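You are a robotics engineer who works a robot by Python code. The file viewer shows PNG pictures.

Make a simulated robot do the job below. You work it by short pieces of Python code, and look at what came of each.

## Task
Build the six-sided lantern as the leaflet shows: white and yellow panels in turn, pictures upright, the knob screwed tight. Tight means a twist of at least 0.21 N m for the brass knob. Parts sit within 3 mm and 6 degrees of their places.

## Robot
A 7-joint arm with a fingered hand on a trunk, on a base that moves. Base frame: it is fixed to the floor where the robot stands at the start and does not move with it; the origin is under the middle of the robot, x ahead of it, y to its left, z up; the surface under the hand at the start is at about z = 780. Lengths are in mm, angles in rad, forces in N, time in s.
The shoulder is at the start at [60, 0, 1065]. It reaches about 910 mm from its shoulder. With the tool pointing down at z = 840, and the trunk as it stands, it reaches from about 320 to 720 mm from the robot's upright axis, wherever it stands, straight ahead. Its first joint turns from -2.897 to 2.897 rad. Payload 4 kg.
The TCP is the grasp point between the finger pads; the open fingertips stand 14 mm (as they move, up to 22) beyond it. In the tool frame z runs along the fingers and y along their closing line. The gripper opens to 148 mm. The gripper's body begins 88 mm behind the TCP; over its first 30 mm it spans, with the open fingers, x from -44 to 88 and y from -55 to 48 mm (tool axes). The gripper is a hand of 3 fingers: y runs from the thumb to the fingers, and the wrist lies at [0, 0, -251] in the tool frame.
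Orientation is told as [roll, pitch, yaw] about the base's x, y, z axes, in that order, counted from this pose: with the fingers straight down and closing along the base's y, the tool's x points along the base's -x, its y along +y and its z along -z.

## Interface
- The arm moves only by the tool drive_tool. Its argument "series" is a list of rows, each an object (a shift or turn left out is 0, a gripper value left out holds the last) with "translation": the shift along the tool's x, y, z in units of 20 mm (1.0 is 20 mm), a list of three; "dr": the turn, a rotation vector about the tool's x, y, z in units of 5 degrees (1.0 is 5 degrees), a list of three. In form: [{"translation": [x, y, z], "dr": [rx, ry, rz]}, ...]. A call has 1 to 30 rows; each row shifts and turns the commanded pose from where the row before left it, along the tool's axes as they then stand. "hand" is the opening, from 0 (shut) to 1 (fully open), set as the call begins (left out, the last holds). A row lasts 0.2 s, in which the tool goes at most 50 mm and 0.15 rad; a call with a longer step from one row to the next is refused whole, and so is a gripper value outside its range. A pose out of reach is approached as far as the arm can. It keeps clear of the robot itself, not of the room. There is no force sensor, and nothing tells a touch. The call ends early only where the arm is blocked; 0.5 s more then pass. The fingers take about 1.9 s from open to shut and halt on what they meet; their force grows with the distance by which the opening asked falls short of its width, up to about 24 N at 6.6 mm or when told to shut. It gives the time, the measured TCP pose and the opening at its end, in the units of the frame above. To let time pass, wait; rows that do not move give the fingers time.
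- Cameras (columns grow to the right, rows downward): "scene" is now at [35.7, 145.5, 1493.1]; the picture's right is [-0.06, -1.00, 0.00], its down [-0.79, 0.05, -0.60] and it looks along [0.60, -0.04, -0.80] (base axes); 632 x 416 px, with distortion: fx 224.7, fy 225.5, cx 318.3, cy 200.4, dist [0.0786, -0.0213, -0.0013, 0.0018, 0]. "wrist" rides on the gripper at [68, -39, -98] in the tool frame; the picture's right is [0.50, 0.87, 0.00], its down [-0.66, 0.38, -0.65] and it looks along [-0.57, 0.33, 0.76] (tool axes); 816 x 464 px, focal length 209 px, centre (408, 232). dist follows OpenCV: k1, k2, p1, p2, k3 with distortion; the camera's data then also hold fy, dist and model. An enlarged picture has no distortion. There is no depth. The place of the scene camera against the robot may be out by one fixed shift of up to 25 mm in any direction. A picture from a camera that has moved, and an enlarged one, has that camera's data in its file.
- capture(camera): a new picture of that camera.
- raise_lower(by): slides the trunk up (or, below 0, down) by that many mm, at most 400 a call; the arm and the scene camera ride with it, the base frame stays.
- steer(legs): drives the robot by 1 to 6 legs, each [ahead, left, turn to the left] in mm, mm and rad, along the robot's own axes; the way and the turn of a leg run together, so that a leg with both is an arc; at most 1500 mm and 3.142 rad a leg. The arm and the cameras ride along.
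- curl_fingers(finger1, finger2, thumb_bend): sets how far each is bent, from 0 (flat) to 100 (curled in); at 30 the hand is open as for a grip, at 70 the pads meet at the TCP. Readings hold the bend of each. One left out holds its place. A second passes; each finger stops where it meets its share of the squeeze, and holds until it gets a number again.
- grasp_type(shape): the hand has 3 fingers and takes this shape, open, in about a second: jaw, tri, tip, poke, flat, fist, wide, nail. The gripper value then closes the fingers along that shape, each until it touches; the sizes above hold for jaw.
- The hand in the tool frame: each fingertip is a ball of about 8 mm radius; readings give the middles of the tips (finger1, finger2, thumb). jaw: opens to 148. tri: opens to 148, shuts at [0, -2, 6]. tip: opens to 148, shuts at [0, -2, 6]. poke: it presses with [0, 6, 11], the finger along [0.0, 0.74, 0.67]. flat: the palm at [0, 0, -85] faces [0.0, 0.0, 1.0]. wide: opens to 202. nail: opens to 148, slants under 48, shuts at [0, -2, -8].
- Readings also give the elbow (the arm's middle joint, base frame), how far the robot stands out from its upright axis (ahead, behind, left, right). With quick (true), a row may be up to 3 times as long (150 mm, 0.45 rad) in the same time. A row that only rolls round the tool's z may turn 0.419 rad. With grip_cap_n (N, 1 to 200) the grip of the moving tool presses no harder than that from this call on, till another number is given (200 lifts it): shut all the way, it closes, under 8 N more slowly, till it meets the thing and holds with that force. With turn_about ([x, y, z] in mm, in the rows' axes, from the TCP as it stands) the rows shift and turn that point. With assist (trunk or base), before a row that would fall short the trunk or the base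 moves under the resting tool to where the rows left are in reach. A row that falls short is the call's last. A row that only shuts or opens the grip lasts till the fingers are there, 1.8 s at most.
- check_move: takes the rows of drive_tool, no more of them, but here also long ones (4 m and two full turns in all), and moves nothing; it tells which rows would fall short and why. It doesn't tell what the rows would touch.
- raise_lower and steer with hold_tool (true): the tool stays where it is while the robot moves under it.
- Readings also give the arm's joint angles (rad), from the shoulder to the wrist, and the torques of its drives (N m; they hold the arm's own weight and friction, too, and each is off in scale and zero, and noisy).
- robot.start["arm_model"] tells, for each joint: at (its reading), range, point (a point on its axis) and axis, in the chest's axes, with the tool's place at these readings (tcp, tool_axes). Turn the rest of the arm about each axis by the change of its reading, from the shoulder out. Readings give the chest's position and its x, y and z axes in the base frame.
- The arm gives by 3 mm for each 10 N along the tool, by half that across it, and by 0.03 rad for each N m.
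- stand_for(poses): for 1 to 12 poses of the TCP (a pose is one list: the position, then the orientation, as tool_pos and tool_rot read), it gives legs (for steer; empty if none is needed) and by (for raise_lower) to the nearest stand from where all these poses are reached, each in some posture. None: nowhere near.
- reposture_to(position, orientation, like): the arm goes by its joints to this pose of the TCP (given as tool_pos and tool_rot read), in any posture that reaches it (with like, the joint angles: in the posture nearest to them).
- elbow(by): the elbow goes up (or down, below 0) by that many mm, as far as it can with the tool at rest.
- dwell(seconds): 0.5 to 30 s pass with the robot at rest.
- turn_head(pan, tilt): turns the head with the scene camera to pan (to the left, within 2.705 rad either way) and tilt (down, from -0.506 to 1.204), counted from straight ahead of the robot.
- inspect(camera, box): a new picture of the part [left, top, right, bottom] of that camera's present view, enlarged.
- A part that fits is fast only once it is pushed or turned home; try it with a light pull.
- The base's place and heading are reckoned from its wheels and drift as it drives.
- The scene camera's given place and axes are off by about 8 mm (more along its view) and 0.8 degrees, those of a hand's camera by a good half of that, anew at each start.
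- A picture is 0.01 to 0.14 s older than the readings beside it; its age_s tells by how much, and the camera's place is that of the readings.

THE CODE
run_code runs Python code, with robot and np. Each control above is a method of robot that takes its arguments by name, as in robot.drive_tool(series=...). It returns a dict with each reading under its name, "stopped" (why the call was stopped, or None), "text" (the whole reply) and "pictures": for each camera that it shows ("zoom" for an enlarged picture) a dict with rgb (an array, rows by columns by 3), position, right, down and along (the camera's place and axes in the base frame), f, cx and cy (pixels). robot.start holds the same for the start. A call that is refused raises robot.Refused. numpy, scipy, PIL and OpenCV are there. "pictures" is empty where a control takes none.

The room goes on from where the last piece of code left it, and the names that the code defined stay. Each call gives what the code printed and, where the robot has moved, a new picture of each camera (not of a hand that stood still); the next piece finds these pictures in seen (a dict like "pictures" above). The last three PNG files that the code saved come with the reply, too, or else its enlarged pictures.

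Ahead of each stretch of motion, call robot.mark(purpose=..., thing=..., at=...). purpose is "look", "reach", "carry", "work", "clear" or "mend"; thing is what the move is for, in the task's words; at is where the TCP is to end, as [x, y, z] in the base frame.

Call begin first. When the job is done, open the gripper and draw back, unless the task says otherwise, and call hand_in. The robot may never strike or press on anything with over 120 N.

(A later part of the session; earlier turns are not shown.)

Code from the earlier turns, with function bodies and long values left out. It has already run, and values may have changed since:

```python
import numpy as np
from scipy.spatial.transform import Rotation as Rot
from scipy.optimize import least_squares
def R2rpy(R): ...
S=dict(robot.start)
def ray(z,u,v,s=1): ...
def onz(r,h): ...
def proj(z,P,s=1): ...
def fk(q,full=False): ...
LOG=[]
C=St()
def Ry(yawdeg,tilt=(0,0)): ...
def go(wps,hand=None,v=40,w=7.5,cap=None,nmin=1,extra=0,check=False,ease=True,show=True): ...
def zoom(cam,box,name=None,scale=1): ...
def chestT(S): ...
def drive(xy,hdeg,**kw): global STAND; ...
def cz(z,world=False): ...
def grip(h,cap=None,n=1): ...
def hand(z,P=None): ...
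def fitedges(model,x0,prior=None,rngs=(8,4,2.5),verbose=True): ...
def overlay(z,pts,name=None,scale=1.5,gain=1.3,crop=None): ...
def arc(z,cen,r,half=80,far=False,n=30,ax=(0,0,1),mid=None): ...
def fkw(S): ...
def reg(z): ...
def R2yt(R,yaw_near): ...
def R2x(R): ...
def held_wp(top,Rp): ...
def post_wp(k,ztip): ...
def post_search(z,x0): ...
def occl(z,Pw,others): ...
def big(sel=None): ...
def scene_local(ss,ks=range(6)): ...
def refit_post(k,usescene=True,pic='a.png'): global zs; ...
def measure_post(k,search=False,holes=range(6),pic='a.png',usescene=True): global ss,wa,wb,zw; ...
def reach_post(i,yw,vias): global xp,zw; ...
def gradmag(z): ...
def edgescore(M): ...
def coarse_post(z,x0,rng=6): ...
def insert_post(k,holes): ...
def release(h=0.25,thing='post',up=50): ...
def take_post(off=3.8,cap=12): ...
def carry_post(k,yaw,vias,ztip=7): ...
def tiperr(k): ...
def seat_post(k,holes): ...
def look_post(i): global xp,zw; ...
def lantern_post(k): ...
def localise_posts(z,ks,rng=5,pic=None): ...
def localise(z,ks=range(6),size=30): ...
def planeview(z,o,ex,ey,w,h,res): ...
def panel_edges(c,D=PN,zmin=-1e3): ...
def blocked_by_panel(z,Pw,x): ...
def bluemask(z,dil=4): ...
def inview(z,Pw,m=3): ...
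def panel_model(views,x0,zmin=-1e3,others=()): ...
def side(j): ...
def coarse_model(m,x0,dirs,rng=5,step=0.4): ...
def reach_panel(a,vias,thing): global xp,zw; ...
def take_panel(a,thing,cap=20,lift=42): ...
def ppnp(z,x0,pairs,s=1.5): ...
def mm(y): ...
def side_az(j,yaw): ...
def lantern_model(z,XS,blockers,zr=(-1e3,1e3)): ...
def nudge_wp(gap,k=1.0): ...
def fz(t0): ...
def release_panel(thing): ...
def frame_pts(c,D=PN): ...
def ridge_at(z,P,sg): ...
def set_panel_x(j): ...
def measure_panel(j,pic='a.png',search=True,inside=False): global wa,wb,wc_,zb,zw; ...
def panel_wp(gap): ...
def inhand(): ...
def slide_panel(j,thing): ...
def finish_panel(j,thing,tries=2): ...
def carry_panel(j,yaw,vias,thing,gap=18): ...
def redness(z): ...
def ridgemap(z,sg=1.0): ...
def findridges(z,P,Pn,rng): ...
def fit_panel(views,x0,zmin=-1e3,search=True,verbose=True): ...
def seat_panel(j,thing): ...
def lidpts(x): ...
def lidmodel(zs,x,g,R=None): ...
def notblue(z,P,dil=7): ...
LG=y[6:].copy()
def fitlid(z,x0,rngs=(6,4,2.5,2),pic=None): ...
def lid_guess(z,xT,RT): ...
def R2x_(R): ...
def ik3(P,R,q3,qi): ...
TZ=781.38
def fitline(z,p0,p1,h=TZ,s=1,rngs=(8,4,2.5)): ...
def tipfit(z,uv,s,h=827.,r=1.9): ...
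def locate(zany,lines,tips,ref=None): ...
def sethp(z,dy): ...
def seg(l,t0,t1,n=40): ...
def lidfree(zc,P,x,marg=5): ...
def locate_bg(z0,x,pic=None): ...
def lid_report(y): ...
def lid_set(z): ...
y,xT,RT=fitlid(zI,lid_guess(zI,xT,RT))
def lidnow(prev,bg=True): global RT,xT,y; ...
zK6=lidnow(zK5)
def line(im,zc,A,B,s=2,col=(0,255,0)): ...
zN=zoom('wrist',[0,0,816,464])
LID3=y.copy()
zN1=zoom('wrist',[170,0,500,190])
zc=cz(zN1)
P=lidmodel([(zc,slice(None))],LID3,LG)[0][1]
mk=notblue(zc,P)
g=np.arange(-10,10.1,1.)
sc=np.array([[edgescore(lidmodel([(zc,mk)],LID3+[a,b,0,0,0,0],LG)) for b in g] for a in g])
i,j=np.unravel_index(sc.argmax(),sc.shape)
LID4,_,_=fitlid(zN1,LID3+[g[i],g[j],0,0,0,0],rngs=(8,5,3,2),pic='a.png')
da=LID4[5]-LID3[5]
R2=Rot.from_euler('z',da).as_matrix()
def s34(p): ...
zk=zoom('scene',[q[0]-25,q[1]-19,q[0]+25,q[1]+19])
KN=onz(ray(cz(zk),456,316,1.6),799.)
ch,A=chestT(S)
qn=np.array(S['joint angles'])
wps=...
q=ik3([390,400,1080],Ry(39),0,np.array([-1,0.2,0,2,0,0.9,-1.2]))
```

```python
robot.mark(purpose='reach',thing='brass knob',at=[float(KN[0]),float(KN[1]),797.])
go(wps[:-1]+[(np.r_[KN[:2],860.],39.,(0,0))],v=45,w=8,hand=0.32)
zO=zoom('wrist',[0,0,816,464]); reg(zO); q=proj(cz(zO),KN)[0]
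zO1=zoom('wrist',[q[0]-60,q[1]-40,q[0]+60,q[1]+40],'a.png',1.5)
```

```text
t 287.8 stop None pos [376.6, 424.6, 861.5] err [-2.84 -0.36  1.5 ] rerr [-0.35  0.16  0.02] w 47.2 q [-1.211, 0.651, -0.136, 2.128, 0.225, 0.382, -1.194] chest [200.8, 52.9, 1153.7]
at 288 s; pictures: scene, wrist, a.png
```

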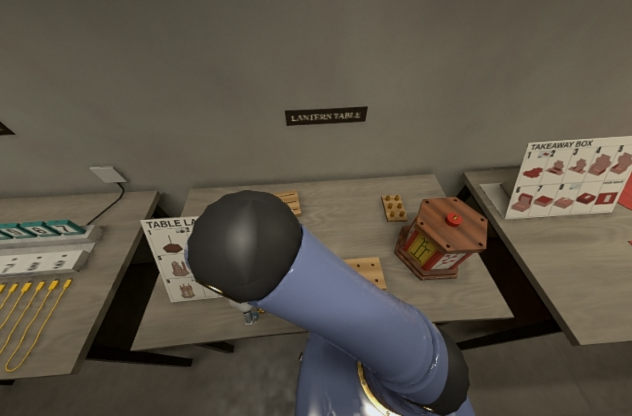

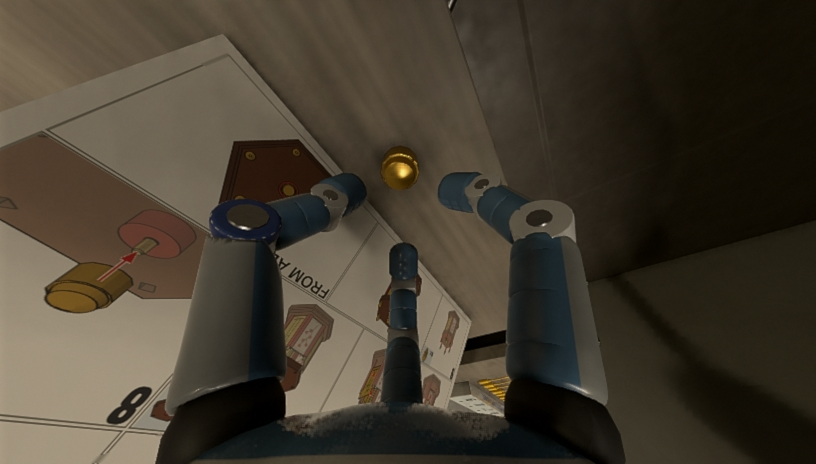

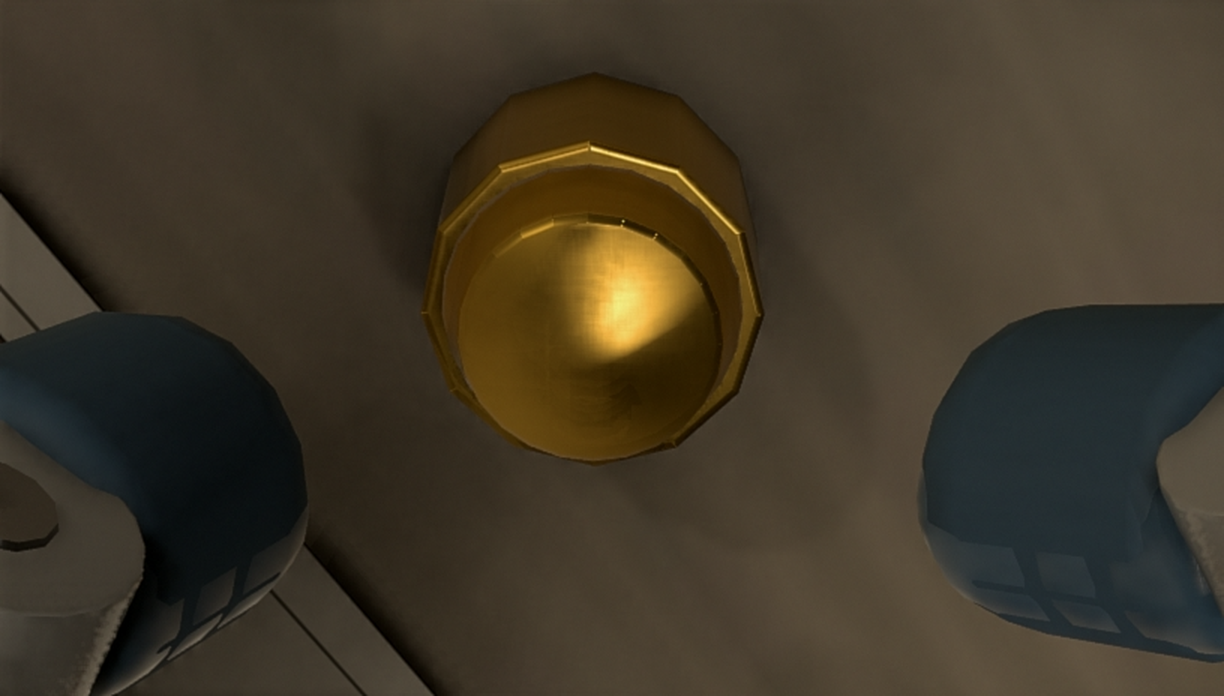

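```python
zc=cz(zO1); Th,Rh=hand(zO)
top=[(590,143),(678,167),(745,233),(763,314),(737,392),(675,447),(422,314),(438,233),(499,166)]; ktop=[0,1,2,3,4,5,9,10,11]
bot=[(595,72),(680,97),(740,163),(511,96),(454,160)]; kbot=[0,1,2,11,10]
def f(x):
    cx,cy,R,h,a0,sg=*x,SG
    P=[[cx+R*np.cos(a0+sg*k*np.pi/6),cy+R*np.sin(a0+sg*k*np.pi/6),TZ+h] for k in ktop]+[[cx+R*np.cos(a0+sg*k*np.pi/6),cy+R*np.sin(a0+sg*k*np.pi/6),TZ+.3] for k in kbot]
    return (proj(zc,np.array(P),1.5)-np.array(top+bot)).ravel()
for SG in (1,-1):
    s=least_squares(f,[KN[0],KN[1],16,17,np.radians(249)]); print(SG,s.x,np.degrees(s.x[4]),np.abs(s.fun).mean())
    if SG==1 or s.cost<best.cost: best=s
KX=best.x
y2=fitedges(lambda y:[arc(zc,np.r_[KX[:2],y[0]],y[1],half=70,far=True),arc(zc,np.r_[KX[:2],y[0]],y[1],half=60)],[806,12.3],rngs=(10,6,3)); print(y2)
overlay(zc,[arc(zc,np.r_[KX[:2],y2[0]],y2[1],half=175)[1]],'a.png',1.2)
print(Th, 'in tool',Rh.T@(np.r_[KX[:2],TZ]-Th))
zs=zoom('scene',[388,190,498,285],'b.png',1.8)
```

```text
1 [371.66 408.88  -5.64  37.69   3.67] 209.99437139445422 77.71930413172561
-1 [379.79 421.63  15.67  17.5    4.33] 248.12428950159335 1.192993348372114
edge fit: n 58 median 0.54 p85 1.91
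[805.57  11.35]
[376.96 424.62 861.48] in tool [-0.81 -3.81 80.11]
at 288 s; pictures: a.png, b.png
```

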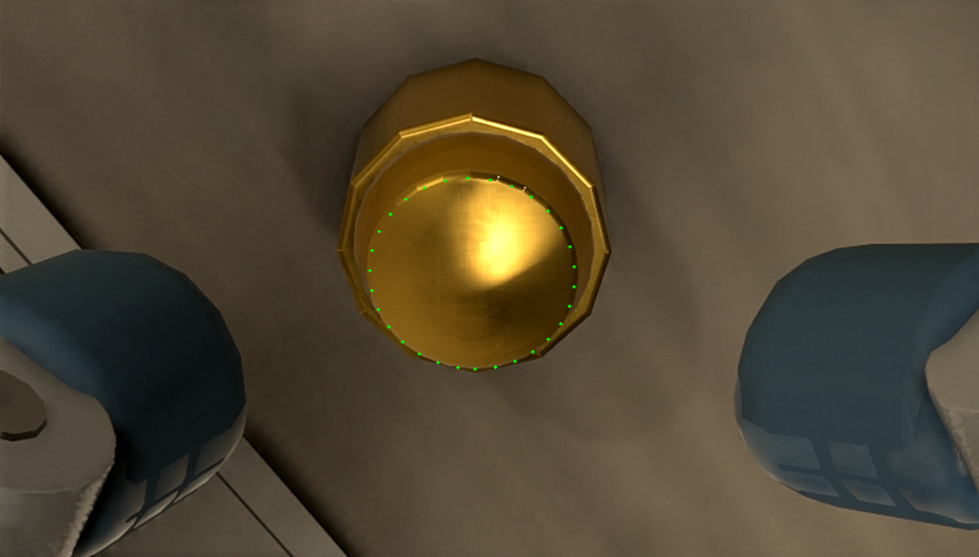

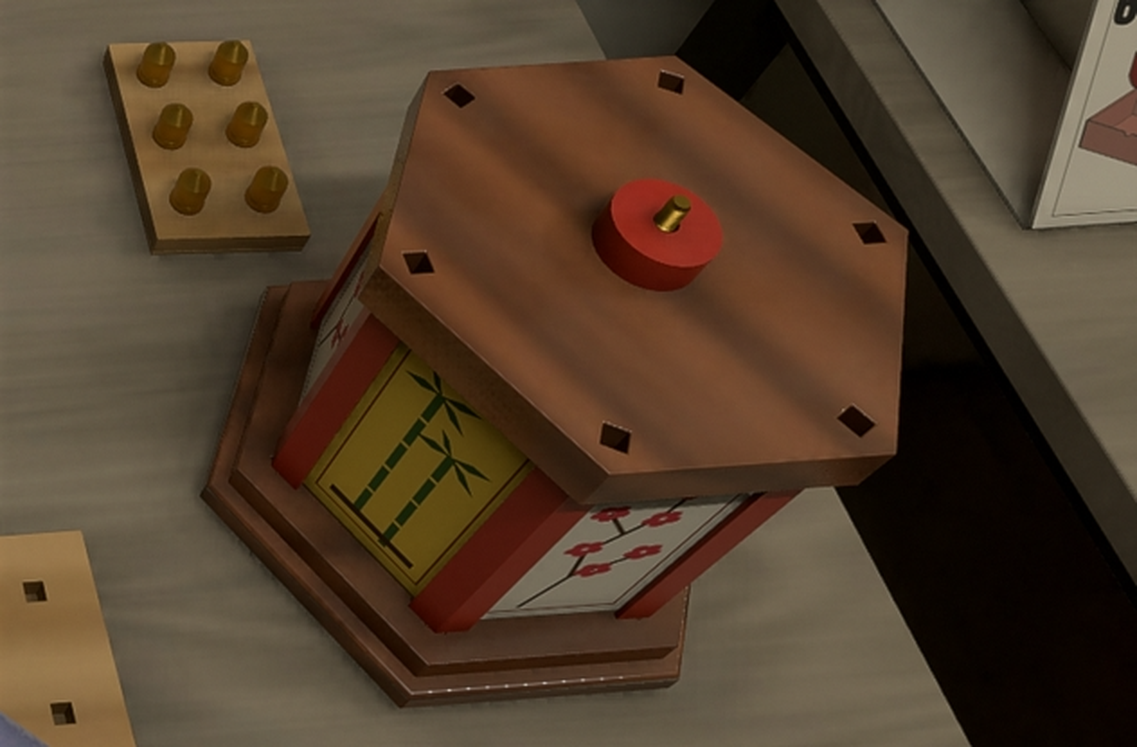

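```python
zsc=cz(zs)
def hexedge(c,a0,r,k,n=25):
    a=a0+np.radians(60)*np.array([k,k+1]); U=np.c_[np.cos(a),np.sin(a),[0,0]]*r+c; t=np.linspace(.06,.94,n)[:,None]; P=U[0]+t*(U[1]-U[0]); return P,P+(U[1]-U[0])*.002
def m(y):
    c=y[:3]; out=[(zsc,*hexedge(c,y[3],105.7,k)) for k in range(6)]
    out+=[(zsc,*hexedge(c-[0,0,y[4]],y[3],105.9,k)) for k in (1,2)]
    out+=[(zsc,*hexedge(c-[0,0,y[5]],y[3],111.5,k)) for k in (1,2)]
    out+=[(zsc,*hexedge(c-[0,0,y[6]],y[3],121.,k)) for k in (1,2)]
    return out
y0=np.r_[LID4[:3],LID4[5],24,176.7,209]; g=np.arange(-8,8.1,1.)
sc=np.array([[edgescore(m(y0+[a,b,0,0,0,0,0])[:6]) for b in g] for a in g]); i,j=np.unravel_index(sc.argmax(),sc.shape); y0[:2]+=g[i],g[j]
yy=fitedges(m,y0,rngs=(4,2.5,1.5)); print(yy,np.degrees(yy[3]))
overlay(zsc,[e[1] for e in m(yy)],'a.png',2.2,1.5)
```

```text
edge fit: n 300 median 0.12 p85 0.34
[ 633.99 -141.85  989.78    0.69   25.09  178.28  208.42] 39.64799012554385
at 288 s; pictures: a.png
```

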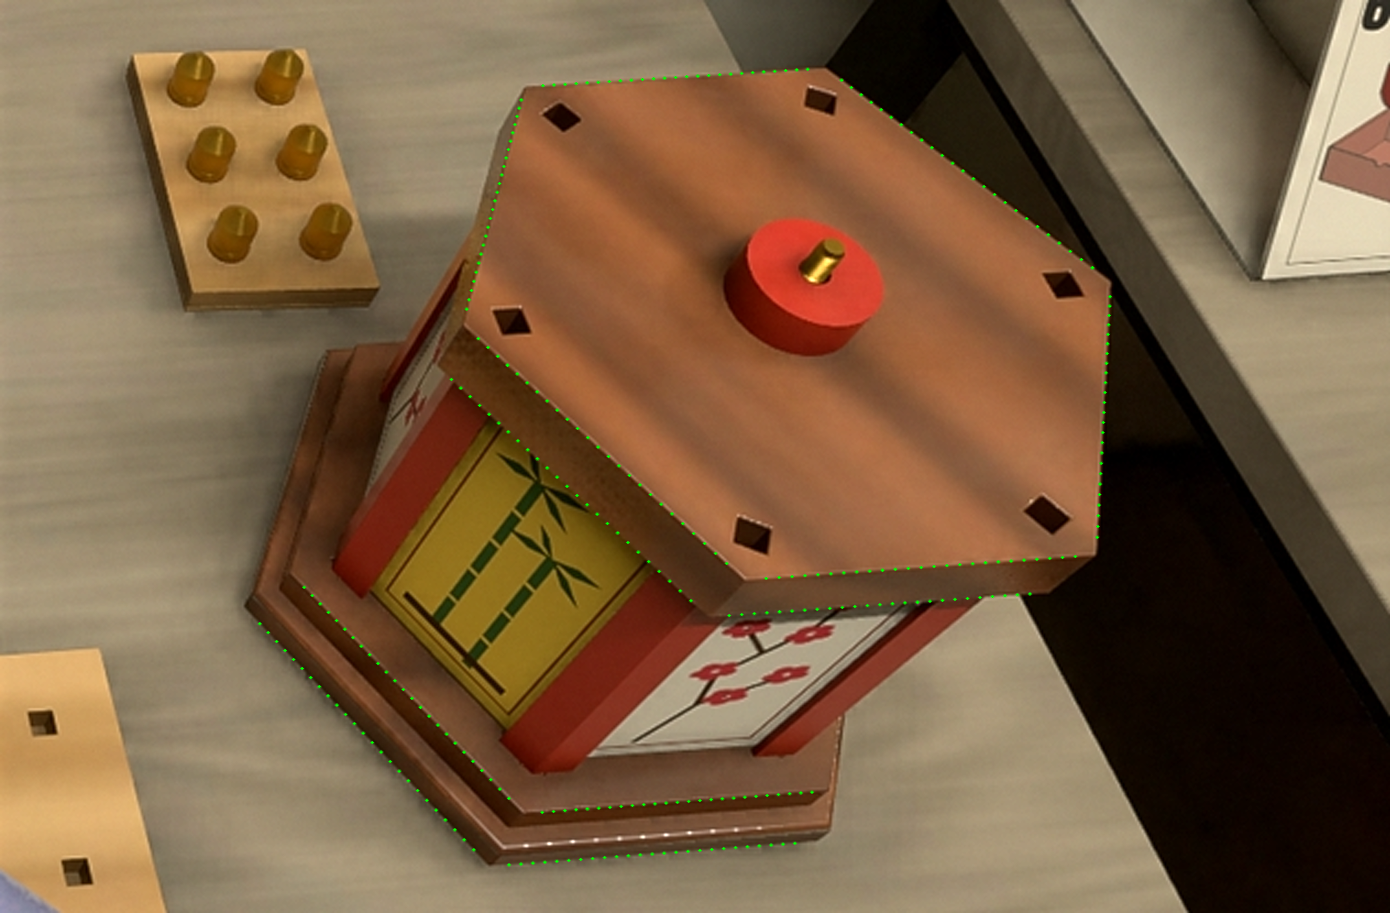

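```python
Rt=Ry(53); tgt=np.r_[KX[:2]+[0.2,0.5],803.]-0.8*Rt[:,1]; cp=C.p+tgt-Th; print(cp)
go([(cp,53.,(0.3,-0.15))],v=22)
zP=zoom('wrist',[0,0,816,464]); reg(zP); q=proj(cz(zP),np.r_[KX[:2],796])[0]
zP1=zoom('wrist',[q[0]-70,q[1]-45,q[0]+70,q[1]+45],'a.png',1.5)
def knobmodel(z,x,R=15.67,h=17.5,h2=24.2,r2=11.35):
    """x: bottom centre, tilt (2), azimuth of a corner"""
    M=Rot.from_rotvec([x[3],x[4],0]).as_matrix(); a=x[5]+np.radians(30)*np.arange(13); U=np.c_[np.cos(a),np.sin(a),0*a]*R
    v=M.T@(z['position']-x[:3]); v=v[:2]/np.linalg.norm(v[:2]); A=[];B=[]; t=np.linspace(.2,.8,4)[:,None]
    for k in range(12):
        n=(U[k]+U[k+1])[:2]; c=n@v/np.linalg.norm(n); d=U[k+1]-U[k]
        if c>-0.5: A.append(U[k]+t*d+[0,0,h]); B.append(A[-1]+.02*d)
        if c>0.45: A.append(U[k]+t*d+[0,0,.3]); B.append(A[-1]+.02*d)
    b=np.linspace(0,2*np.pi,36,endpoint=False); A.append(np.c_[r2*np.cos(b),r2*np.sin(b),h2+0*b]); B.append(np.c_[r2*np.cos(b+.01),r2*np.sin(b+.01),h2+0*b])
    return np.vstack(A)@M.T+x[:3],np.vstack(B)@M.T+x[:3]
x0=np.r_[KX[:2],TZ,0,0,KX[4]]; overlay(cz(zP1),[knobmodel(cz(zP1),x0)[0]],'a.png',1.5)
```

```text
[383.11 422.   801.52]
t 288.9 stop None pos [380.4, 420.1, 802.1] err [-2.71 -1.9   0.58] rerr [-0.44 -0.03  0.17] w 47.2 q [-1.122, 0.813, -0.045, 2.101, 0.129, 0.23, -1.367] chest [200.7, 52.8, 1153.7]
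at 289 s; pictures: scene, wrist, a.png
```

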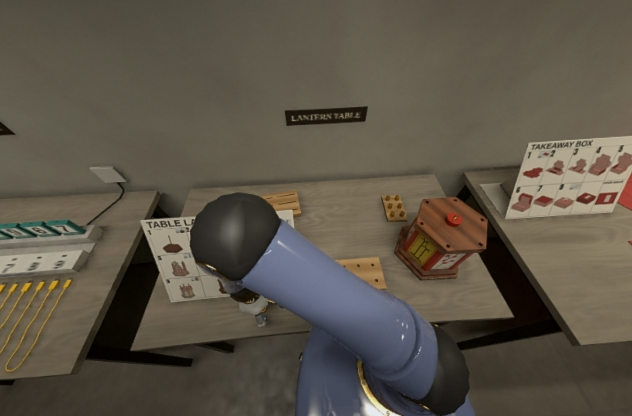

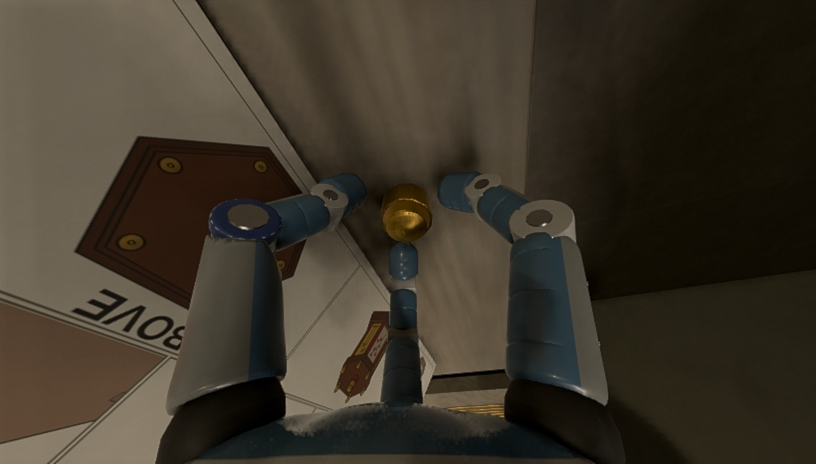

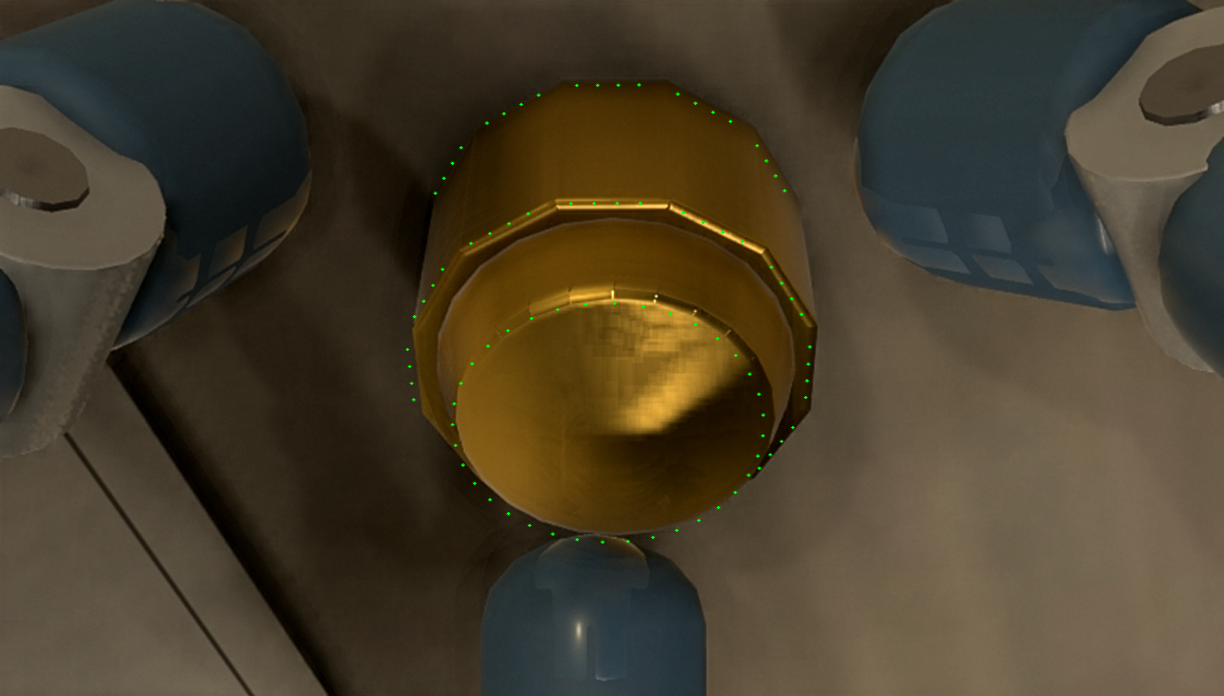

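```python
zc=cz(zP1); Th,Rh=hand(zP)
def km(z,x,*g): A_,B_=knobmodel(z,x,*g); return [(z,A_,B_)]
yk=fitedges(lambda y:km(zc,np.r_[y[:3],0,0,y[3]],15.8,*y[4:]),np.r_[x0[:3],x0[5],17.5,24.2,11.35],rngs=(8,5,3)); print(yk,np.degrees(yk[3]))
KG=np.r_[15.8,yk[4:]]; xk=np.r_[yk[:3],0,0,yk[3]]
print('in tool',Rh.T@(xk[:3]-Th))
tgt=xk[:3]+[0,0,16.8]-0.8*Rh[:,1]; cp=C.p+tgt-Th; print(cp-C.p)
go([(cp,53.,C.tilt)],v=4,nmin=2)
grip(0.0,200)
def fitknob(z0,x0,pic=None,rngs=(8,5,3)):
    zc=cz(z0); q=proj(zc,x0[:3]+[0,0,14])[0]; z=zoom('wrist',[q[0]-70,q[1]-45,q[0]+70,q[1]+45]); zc=cz(z); Th,Rh=hand(z)
    g=np.arange(-2.5,2.6,.5); Pm=knobmodel(zc,x0,*KG)[0]; mk=notblue(zc,Pm,5)
    def m(y): A_,B_=knobmodel(zc,y,*KG); return [(zc,A_,B_)]
    def m(y,A0=knobmodel(zc,x0,*KG)):
        M0=Rot.from_rotvec([x0[3],x0[4],0]).as_matrix()@Rot.from_euler('z',x0[5]).as_matrix(); M=Rot.from_rotvec([y[3],y[4],0]).as_matrix()@Rot.from_euler('z',y[5]).as_matrix()
        return [(zc,*[(P[mk]-x0[:3])@M0@M.T+y[:3] for P in A0])]
    sc=np.array([[edgescore(m(x0+[a,b,0,0,0,0])) for b in g] for a in g]); i,j=np.unravel_index(sc.argmax(),sc.shape)
    y=fitedges(m,x0+[g[i],g[j],0,0,0,0],prior=lambda y:(y[3:5]-x0[3:5])/0.03,rngs=rngs)
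    R=Rot.from_rotvec([y[3],y[4],0]).as_matrix()@Rot.from_euler('z',y[5]).as_matrix(); xT=Rh.T@(y[:3]-Th); RT=Rh.T@R
    print('knob',y[:3],np.degrees(y[3:]),'in tool',xT,'axis',np.degrees(RT[:2,2]))
    if pic: overlay(zc,[m(y)[0][1]],pic,1.5,1.4)
    return y,xT,RT
zQ=zoom('wrist',[0,0,816,464]); reg(zQ); xk,xT,RT=fitknob(zQ,xk,'a.png')
```

```text
Traceback (most recent call last):
  File "code133", line 3, in <module>
    yk=fitedges(lambda y:km(zc,np.r_[y[:3],0,0,y[3]],15.8,*y[4:]),np.r_[x0[:3],x0[5],17.5,24.2,11.35],rngs=(8,5,3)); print(yk,np.degrees(yk[3]))
  File "code23", line 62, in fitedges
    s=least_squares(f,x,loss='cauchy',f_scale=max(0.5,rng/4),x_scale='jac'); x=s.x
  File "code23", line 59, in f
    r=[((proj(z,P)-e)*n).sum(1)*ok for (z,P,Pn),(e,n,ok) in zip(model(y),E)]
         ~~~~~~~~~^~
ValueError: operands could not be broadcast together with shapes (84,2) (88,2)
at 289 s; pictures: none, as the robot has not moved
```

```python
def knobmodel(z,x,R=15.67,h=17.5,h2=24.2,r2=11.35,ref=None):
    ref=x if ref is None else ref
    M=Rot.from_rotvec([x[3],x[4],0]).as_matrix(); a=x[5]+np.radians(30)*np.arange(13); U=np.c_[np.cos(a),np.sin(a),0*a]*R
    v=z['position']-ref[:3]; av=np.arctan2(v[1],v[0]); A=[];B=[]; t=np.linspace(.2,.8,4)[:,None]
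    for k in range(12):
        c=np.cos(ref[5]+np.radians(30*k+15)-av); d=U[k+1]-U[k]
        if c>-0.4: A.append(U[k]+t*d+[0,0,h]); B.append(A[-1]+.02*d)
        if c>0.4: A.append(U[k]+t*d+[0,0,.3]); B.append(A[-1]+.02*d)
    b=np.linspace(0,2*np.pi,36,endpoint=False); A.append(np.c_[r2*np.cos(b),r2*np.sin(b),h2+0*b]); B.append(np.c_[r2*np.cos(b+.01),r2*np.sin(b+.01),h2+0*b])
    return np.vstack(A)@M.T+x[:3],np.vstack(B)@M.T+x[:3]
zc=cz(zP1); Th,Rh=hand(zP)
yk=fitedges(lambda y:[(zc,*knobmodel(zc,np.r_[y[:3],0,0,y[3]],15.8,*y[4:],ref=x0))],np.r_[x0[:3],x0[5],17.5,24.2,11.35],rngs=(8,5,3)); print(yk,np.degrees(yk[3]))
KG=np.r_[15.8,yk[4:]]; xk=np.r_[yk[:3],0,0,yk[3]]
overlay(zc,[knobmodel(zc,xk,*KG)[0]],'a.png',1.2)
print('in tool',Rh.T@(xk[:3]-Th))
tgt=xk[:3]+[0,0,16.8]-0.8*Rh[:,1]; cp=C.p+tgt-Th; print(cp-C.p)
def fitknob(z0,x0,pic=None,rngs=(8,5,3),spin=False):
    zc=cz(z0); q=proj(zc,x0[:3]+[0,0,14])[0]; z=zoom('wrist',[q[0]-70,q[1]-45,q[0]+70,q[1]+45]); zc=cz(z); Th,Rh=hand(z)
    def mk_(x0):
        mk=notblue(zc,knobmodel(zc,x0,*KG)[0],5); return lambda y:[(zc,*[P[mk] for P in knobmodel(zc,y,*KG,ref=x0)])]
    m=mk_(x0); g=np.arange(-2.5,2.6,.5)
    sc=np.array([[edgescore(m(x0+[a,b,0,0,0,0])) for b in g] for a in g]); i,j=np.unravel_index(sc.argmax(),sc.shape); x0=x0+[g[i],g[j],0,0,0,0]
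    if spin:
        g=np.radians(np.arange(-15,15,2.)); x0=x0+[0,0,0,0,0,g[np.argmax([edgescore(m(x0+[0,0,0,0,0,a])) for a in g])]]
    m=mk_(x0)
    y=fitedges(m,x0,prior=lambda y:(y[3:5]-x0[3:5])/0.03,rngs=rngs)
    R=Rot.from_rotvec([y[3],y[4],0]).as_matrix()@Rot.from_euler('z',y[5]).as_matrix(); xT=Rh.T@(y[:3]-Th); RT=Rh.T@R
    print('knob',y[:3],np.degrees(y[3:]),'in tool',xT,'axis',np.degrees(RT[:2,2]))
    if pic: overlay(zc,[m(y)[0][1]],pic,1.5,1.4)
    return y,xT,RT
if np.linalg.norm((cp-C.p)[:2])<3 and -7<(cp-C.p)[2]<0:
    go([(cp,53.,C.tilt)],v=4,nmin=2)
    grip(0.0,200)
    zQ=zoom('wrist',[0,0,816,464]); reg(zQ); xk,xT,RT=fitknob(zQ,xk,'b.png')
```

```text
edge fit: n 80 median 0.67 p85 2.02
[379.45 423.01 778.25   4.33  19.58  25.05  11.55] 247.92956746313746
in tool [-1.1   2.79 24.04]
[-0.88  2.03 -7.25]
at 289 s; pictures: a.png
```

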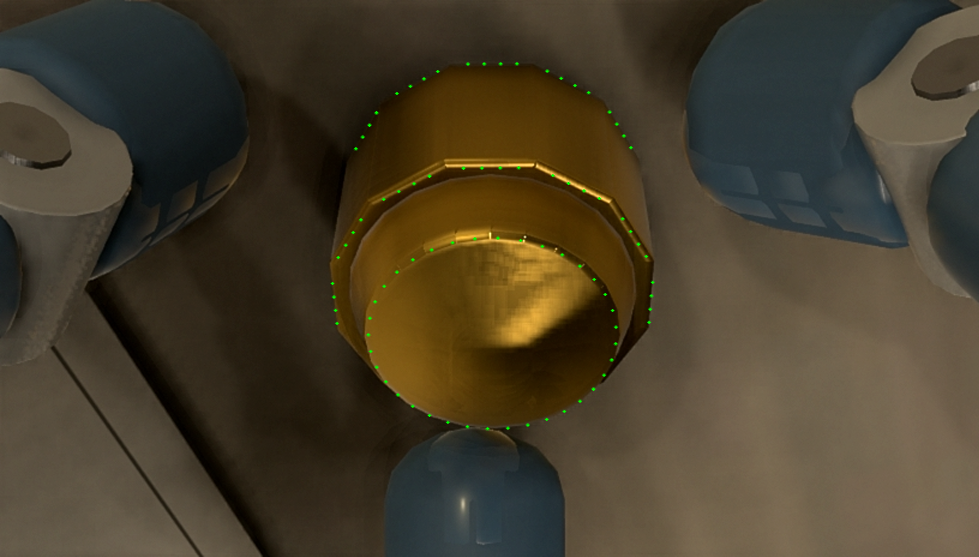

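```python
top2=[(556,205),(669,205),(765,251),(815,328),(811,409),(464,251),(414,331),(423,413)]; kt2=[0,1,2,3,4,11,10,9]
bot2=[(563,80),(668,81),(754,123),(479,126)]; kb2=[0,1,2,11]
zo,zp=cz(zO1),cz(zP1)
def f(x,Rfix=None):
    cx,cy,cz_,R,h,a0=x[:6]; r=[]
    for z,tp,kt,bt,kb,d in((zo,top,ktop,bot,kbot,x[6:9]),(zp,top2,kt2,bot2,kb2,np.zeros(3))):
        P=[[cx+R*np.cos(a0-k*np.pi/6),cy+R*np.sin(a0-k*np.pi/6),cz_+h] for k in kt]+[[cx+R*np.cos(a0-k*np.pi/6),cy+R*np.sin(a0-k*np.pi/6),cz_+.3] for k in kb]
        r.append((proj(z,np.array(P)+d,1.5)-np.array(tp+bt)).ravel()/1.5)
    r.append(x[6:9]/0.7)
    if Rfix: r.append([(R-Rfix)/.01])
    return np.concatenate(r)
for Rf in (None,15.6,15.8,16):
    s=least_squares(lambda x:f(x,Rf),np.r_[KX[:2],781,15.8,17.5,KX[4],0,0,0]); print(Rf,s.x,round(s.cost,1))
```

```text
None [382.14 425.49 772.21  15.84  20.61   4.58  -2.43  -0.21  -0.73] 8630.7
15.6 [381.92 424.25 774.15  15.6   20.31   4.58  -2.67   0.07  -0.11] 8631.4
15.8 [382.1  425.28 772.53  15.8   20.56   4.58  -2.47  -0.16  -0.63] 8630.7
16 [382.28 426.32 770.91  16.    20.82   4.58  -2.27  -0.39  -1.14] 8631.0
at 289 s; pictures: none, as the robot has not moved
```

```python
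kt2=[k-1 for k in kt2]; kb2=[k-1 for k in kb2]
for Rf in (None,15.6,15.8,16):
    s=least_squares(lambda x:f(x,Rf),np.r_[KX[:2],781,15.8,17.5,KX[4],0,0,0]); print(Rf,s.x,round(s.cost,1))
```

```text
None [379.37 422.45 779.33  15.71  18.29   4.33   0.64  -0.37   0.3 ] 31.6
15.6 [379.29 421.91 780.16  15.6   18.16   4.33   0.51  -0.25   0.59] 31.8
15.8 [379.43 422.91 778.63  15.8   18.39   4.33   0.75  -0.47   0.06] 31.7
16 [379.57 423.91 777.1   16.    18.62   4.33   0.99  -0.69  -0.47] 32.7
at 289 s; pictures: none, as the robot has not moved
```

```python
xk=np.array([379.37,422.45,779.33,0,0,np.radians(248)]); KG=np.array([15.71,18.3,25.0,11.55])
KG[1:]=fitedges(lambda y:[(zp,*knobmodel(zp,xk,15.71,*y))],KG[1:],rngs=(5,3)); print(KG)
Th,Rh=hand(zP); tgt=xk[:3]+[0,0,17.3]-0.8*Rh[:,1]; cp=C.p+tgt-Th; print(cp-C.p)
go([(cp,53.,C.tilt)],v=4,nmin=2)
grip(0.0,200)
zQ=zoom('wrist',[0,0,816,464]); reg(zQ); xk,xT,RT=fitknob(zQ,xk,'b.png')
```

```text
edge fit: n 79 median 0.74 p85 2.02
[15.71 19.26 24.64 11.47]
[-0.96  1.47 -5.66]
t 290.2 stop None pos [380.3, 423.6, 795.3] err [-1.85  0.13 -0.56] rerr [-0.27 -0.09 -0.06] w 47.2 q [-1.127, 0.833, -0.044, 2.089, 0.131, 0.22, -1.358] chest [200.8, 53.0, 1153.7]
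t 291.5 stop None pos [380.5, 423.1, 795.1] err [-1.65 -0.37 -0.76] rerr [-0.27 -0.09 -0.06] w 26.2 q [-1.127, 0.833, -0.044, 2.091, 0.131, 0.218, -1.36] chest [200.8, 53.0, 1153.7]
[[18.4, 10.5, 5.9], [-19.4, 11.4, 6.3], [-0.1, -20.5, 6.6]] [64.0, 63.0, 63.0]
edge fit: n 64 median 0.73 p85 2.28
knob [380.92 423.45 780.25] [  0.2    0.78 248.03] in tool [-0.31 -0.05 15.73] axis [-0.47 -0.92]
at 292 s; pictures: scene, wrist, b.png
```

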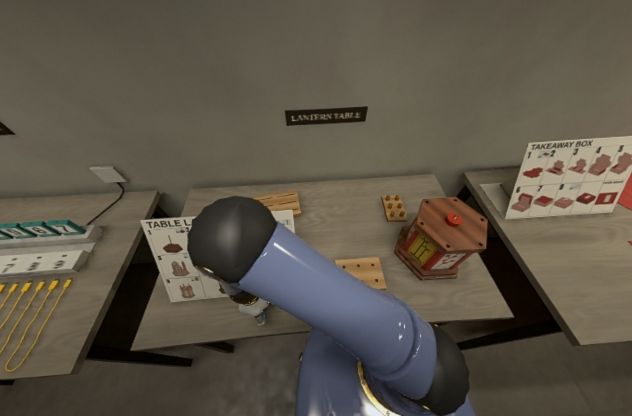

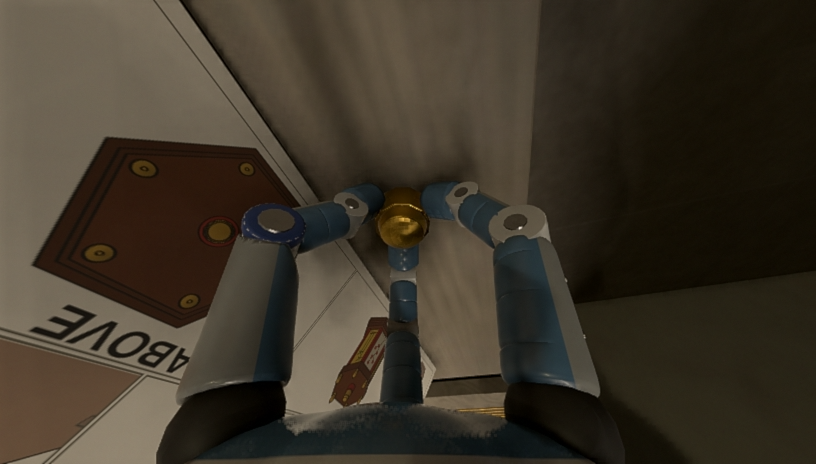

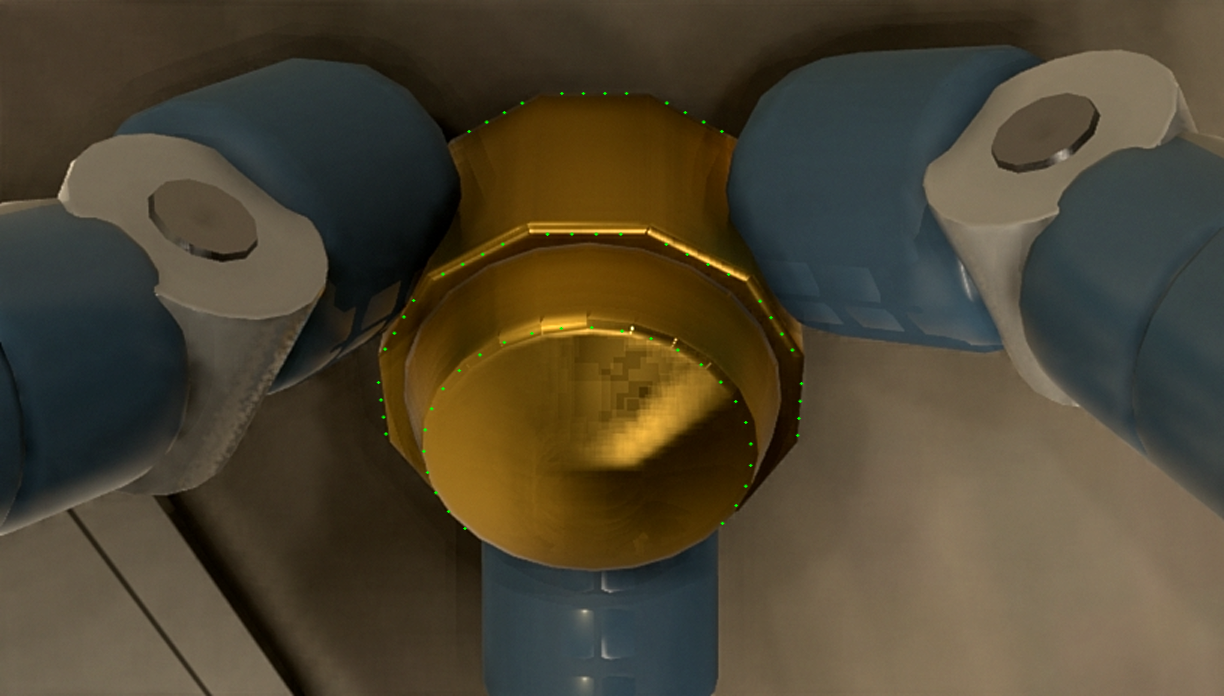

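```python
RD=np.array([637.,-142.5])
robot.mark(purpose='carry',thing='brass knob',at=[637.,-142.5,1036.])
wps=[(np.array([381.,420.,880.]),53.,(0,0)),(np.array([400.,385.,1000.]),52.,(0,0)),(np.array([480.,250.,1075.]),50.,(0,0)),(np.array([585.,20.,1085.]),46.,(0,0)),(np.r_[RD,1054.],44.,(0,0))]
r=go(wps,v=45,check=True)
if 'every row is in reach' in r['text']:
    go(wps,v=45)
    zR=zoom('wrist',[0,0,816,464]); reg(zR)
    zR1=zoom('wrist',[170,0,650,330]); x0=np.r_[RD,990,0,0,LID4[5]]
    zc=cz(zR1); P=lidmodel([(zc,slice(None))],x0,LG)[0][1]; mk=notblue(zc,P); g=np.arange(-6,6.1,1.)
    sc=np.array([[edgescore(lidmodel([(zc,mk)],x0+[a,b,0,0,0,0],LG)) for b in g] for a in g]); i,j=np.unravel_index(sc.argmax(),sc.shape)
    LIDn,_,_=fitlid(zR1,x0+[g[i],g[j],0,0,0,0],pic='a.png')
    xk,xT,RT=fitknob(zR,lid_guess(zR,xT,RT),'b.png'); print(S["joints allow a turn about the tool's z of"])
```

```text
20 rows: every row is in reach
fingertips at the last pose, as now bent (base frame): [[616.0, -147.0, 1050.0], [642.0, -121.0, 1050.0], [650.0, -156.0, 1050.0]]
t 296.0 stop None pos [637.6, -143.8, 1055.8] err [ 0.6 -1.3  1.8] rerr [0.   0.16 0.29] w 26.3 q [0.241, 0.37, -0.517, 1.845, 0.213, 0.984, -3.025] chest [201.0, 52.9, 1153.4]
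edge fit: n 231 median 0.36 p85 1.14
lid [ 638.64 -142.59  989.81] [-0.01  0.01 39.57] in tool [-0.74  0.25 66.6 ] axis [0.14 0.15]
edge fit: n 64 median 0.72 p85 2.85
knob [ 637.87 -142.27 1041.6 ] [   0.63    0.17 -118.2 ] in tool [-0.26  1.15 14.81] axis [ 0.48 -0.42]
[6.283, 0.0]
at 296 s; pictures: scene, wrist, a.png, b.png
```

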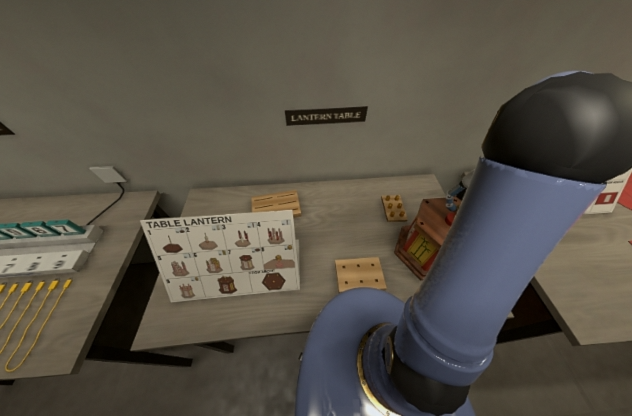

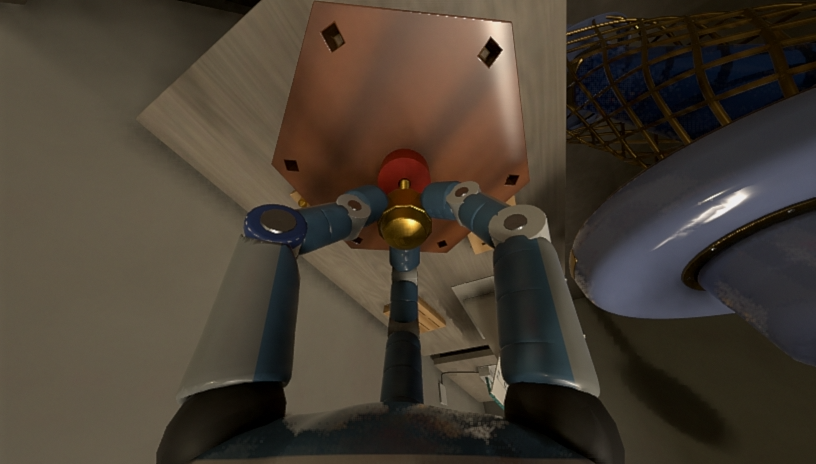

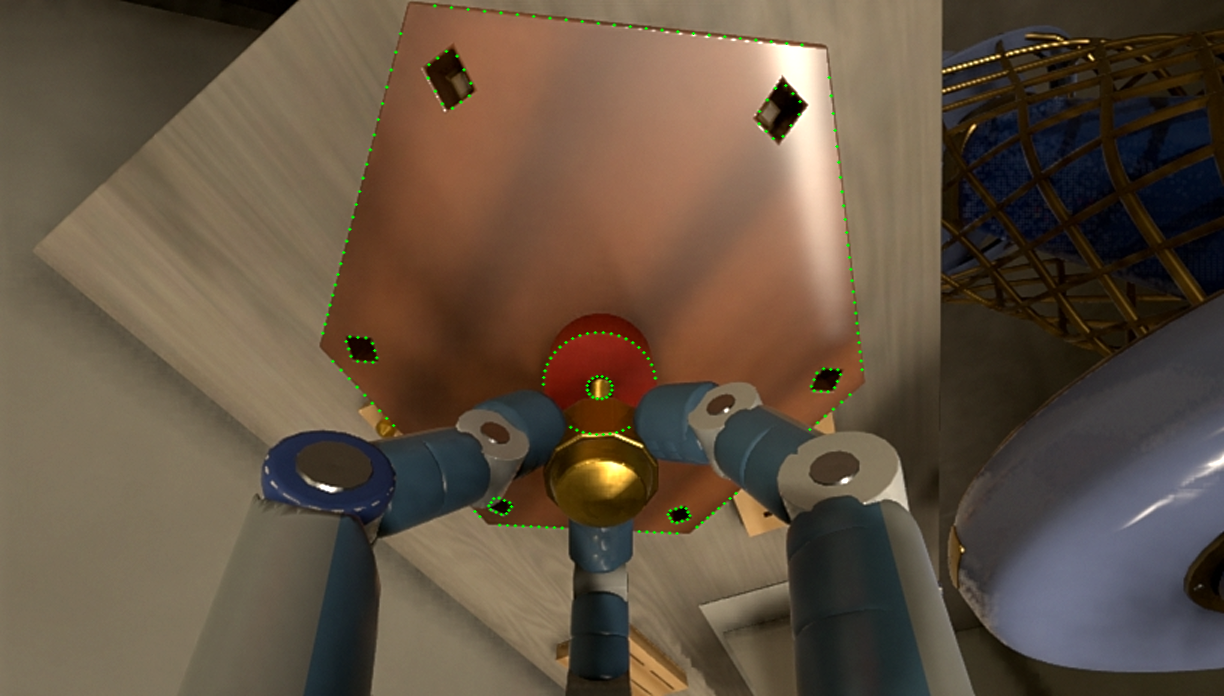

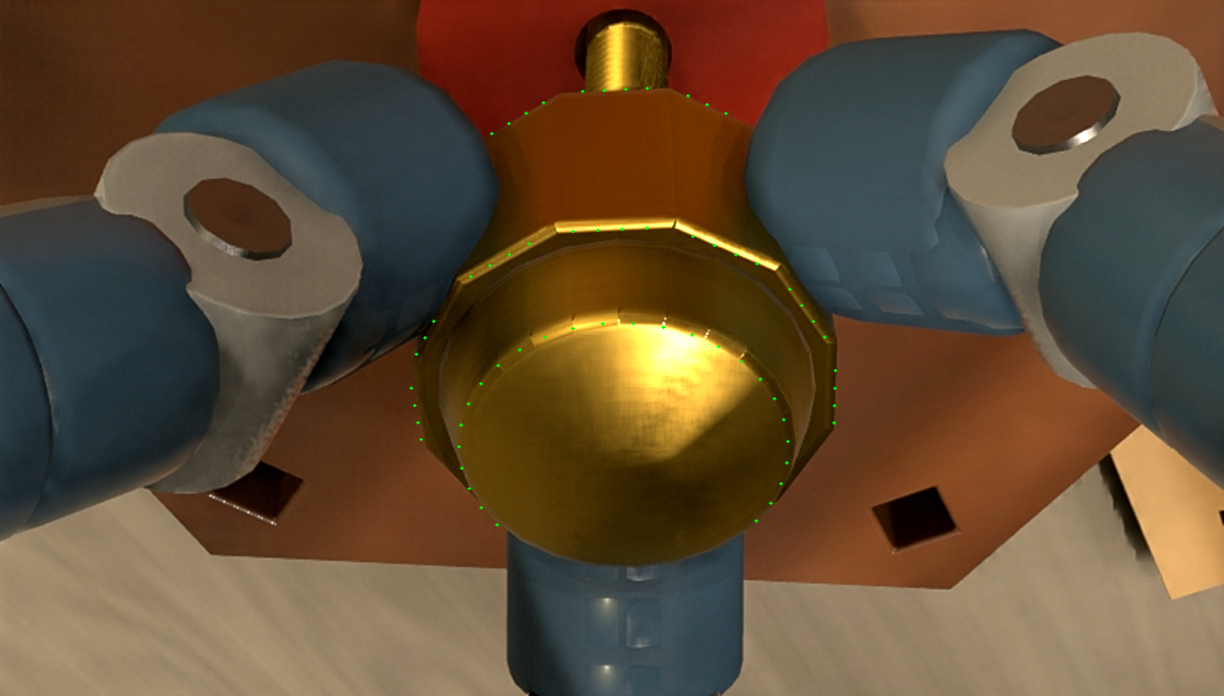

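```python
T=np.array([L['S']['joint torques'] for L in LOG[-40:]]); print('J7',T[:,6])
Th,Rh=hand(zR); rodT=np.array([-0.84,0.77,0]); d=Rh@(rodT-np.array([-0.4,1.05,0])); d[2]=0; print(d)
t0=np.array(S['joint torques'])
go([(C.p+d+[0,0,-16],C.yaw-2,C.tilt+[0,-0.15])],v=8)
t0=np.array(S['joint torques'])
def knobnow(pic='b.png',spin=False):
    global LIDn,xk,xT,RT
    z=zoom('wrist',[0,0,816,464]); reg(z); z1=zoom('wrist',[170,0,650,330]); zc=cz(z1)
    P=lidmodel([(zc,slice(None))],LIDn,LG)[0][1]; mk=notblue(zc,P); mk[-64:]=False; g=np.arange(-4,4.1,1.)
    sc=np.array([[edgescore(lidmodel([(zc,mk)],LIDn+[a,b,0,0,0,0],LG)) for b in g] for a in g]); i,j=np.unravel_index(sc.argmax(),sc.shape)
    x0=LIDn+[g[i],g[j],0,0,0,0]; g=np.radians(np.arange(-6,6.1,.5)); x0[5]+=g[np.argmax([edgescore(lidmodel([(zc,mk)],x0+[0,0,0,0,0,a],LG)) for a in g])]
    LIDn=fitedges(lambda y:lidmodel([(zc,mk)],y,LG),x0,rngs=(6,4,2.5,2)); Th,Rh=hand(z); lT=Rh.T@(LIDn[:3]+[0,0,31]-Th)
    print('lid',LIDn[:3],np.degrees(LIDn[3:]),'rod top in tool',lT)
    x0=lid_guess(z,xT,RT); xk,xT,RT=fitknob(z,x0,pic,spin=spin); print('gap',xk[2]-LIDn[2]-17.92,'off',xk[:2]-LIDn[:2],'J7',S['joint torques'][6],'TCP over boss',Th[2]-LIDn[2]-17.92)
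    return z
zT=knobnow()
```

```text
J7 [-0.02 -0.04  0.03 -0.01 -0.05 -0.03  0.   -0.01 -0.04  0.01  0.01  0.01 -0.02 -0.01 -0.06 -0.01 -0.02 -0.05 -0.04 -0.01  0.02  0.03 -0.04 -0.02 -0.02  0.02
 -0.02 -0.01 -0.01  0.    0.01 -0.01  0.02  0.   -0.01 -0.03  0.    0.   -0.04 -0.04]
[0.51 0.11 0.  ]
t 297.1 stop None pos [637.2, -141.7, 1040.6] err [-0.31  0.69  2.6 ] rerr [-0.12  0.2   0.11] w 26.0 q [0.314, 0.377, -0.422, 1.873, 0.185, 0.932, -2.964] chest [200.9, 52.7, 1153.0]
edge fit: n 175 median 0.23 p85 1.31
lid [ 638.52 -143.06  990.15] [-0.06  0.   39.61] rod top in tool [-0.08 -1.35 19.28]
edge fit: n 63 median 0.57 p85 2.72
knob [ 637.19 -140.93 1025.32] [   0.71   -1.01 -120.47] in tool [-0.51  1.12 15.1 ] axis [1.41 0.11]
gap 17.254030068984846 off [-1.33  2.13] J7 -0.06 TCP over boss 32.35955481477238
at 297 s; pictures: scene, wrist, b.png
```

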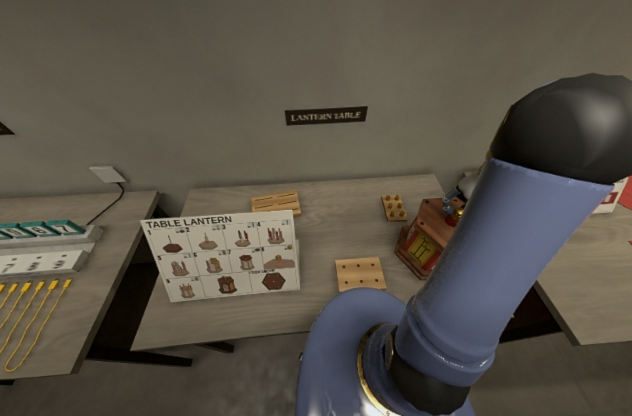

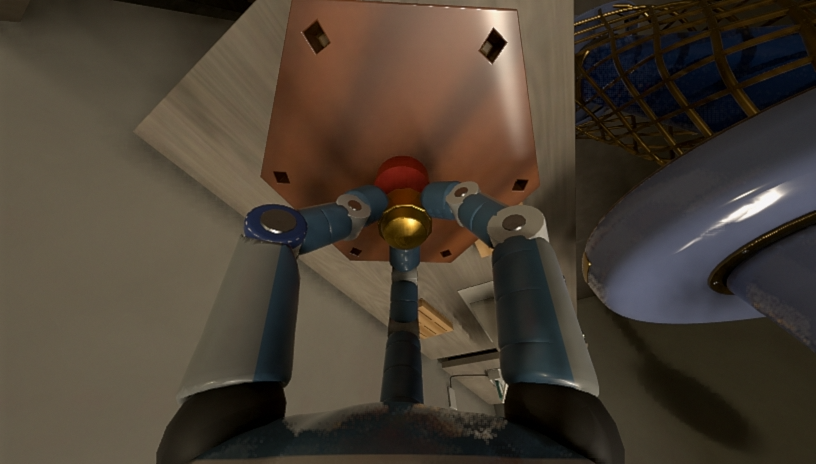

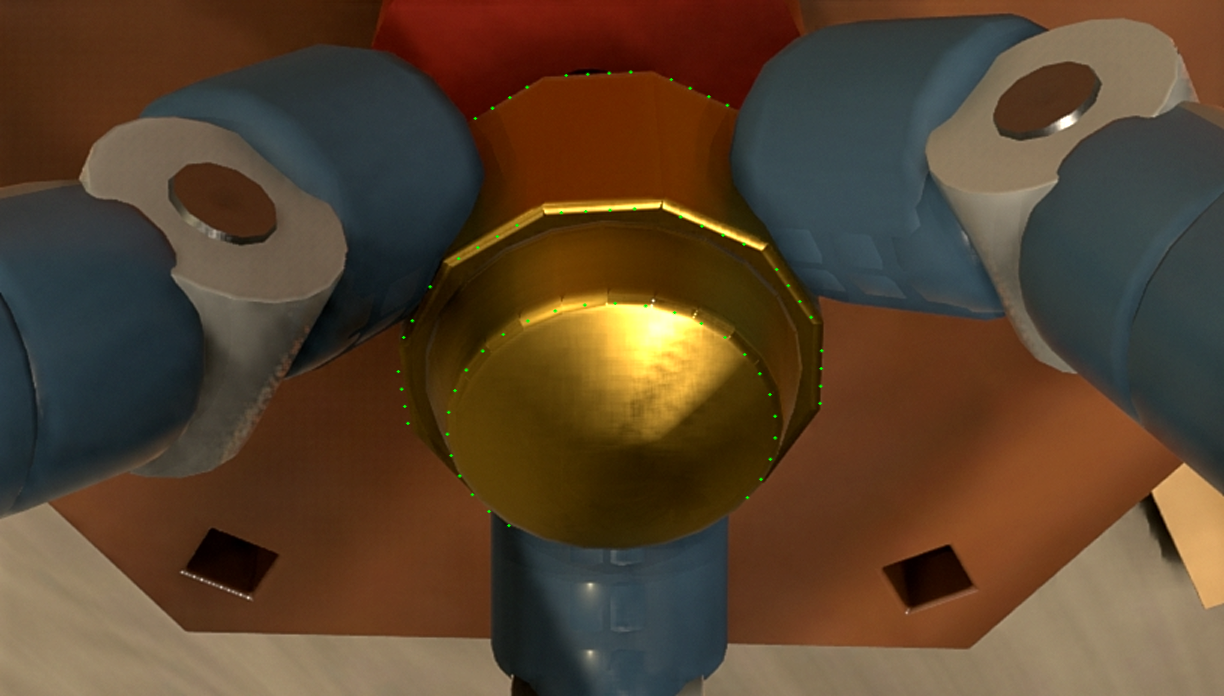

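```python
go([(C.p+[1.1,-1.8,-2.5],C.yaw,C.tilt)],v=2,nmin=2); zT=knobnow()
```

```text
t 297.9 stop None pos [637.3, -142.0, 1037.6] err [-1.31  2.19  2.1 ] rerr [-0.12  0.2   0.11] w 26.0 q [0.318, 0.382, -0.421, 1.869, 0.188, 0.929, -2.967] chest [200.8, 52.7, 1153.0]
edge fit: n 174 median 0.25 p85 1.08
lid [ 638.93 -142.18  989.79] [-0.04  0.12 39.64] rod top in tool [-0.82  0.08 17.5 ]
edge fit: n 62 median 0.45 p85 2.3
knob [ 637.95 -141.41 1023.07] [   0.63   -0.97 -120.94] in tool [-0.61  1.31 15.22] axis [1.3  0.14]
gap 15.356579556617774 off [-0.98  0.77] J7 -0.05 TCP over boss 30.579089807966355
at 298 s; pictures: scene, wrist, b.png
```

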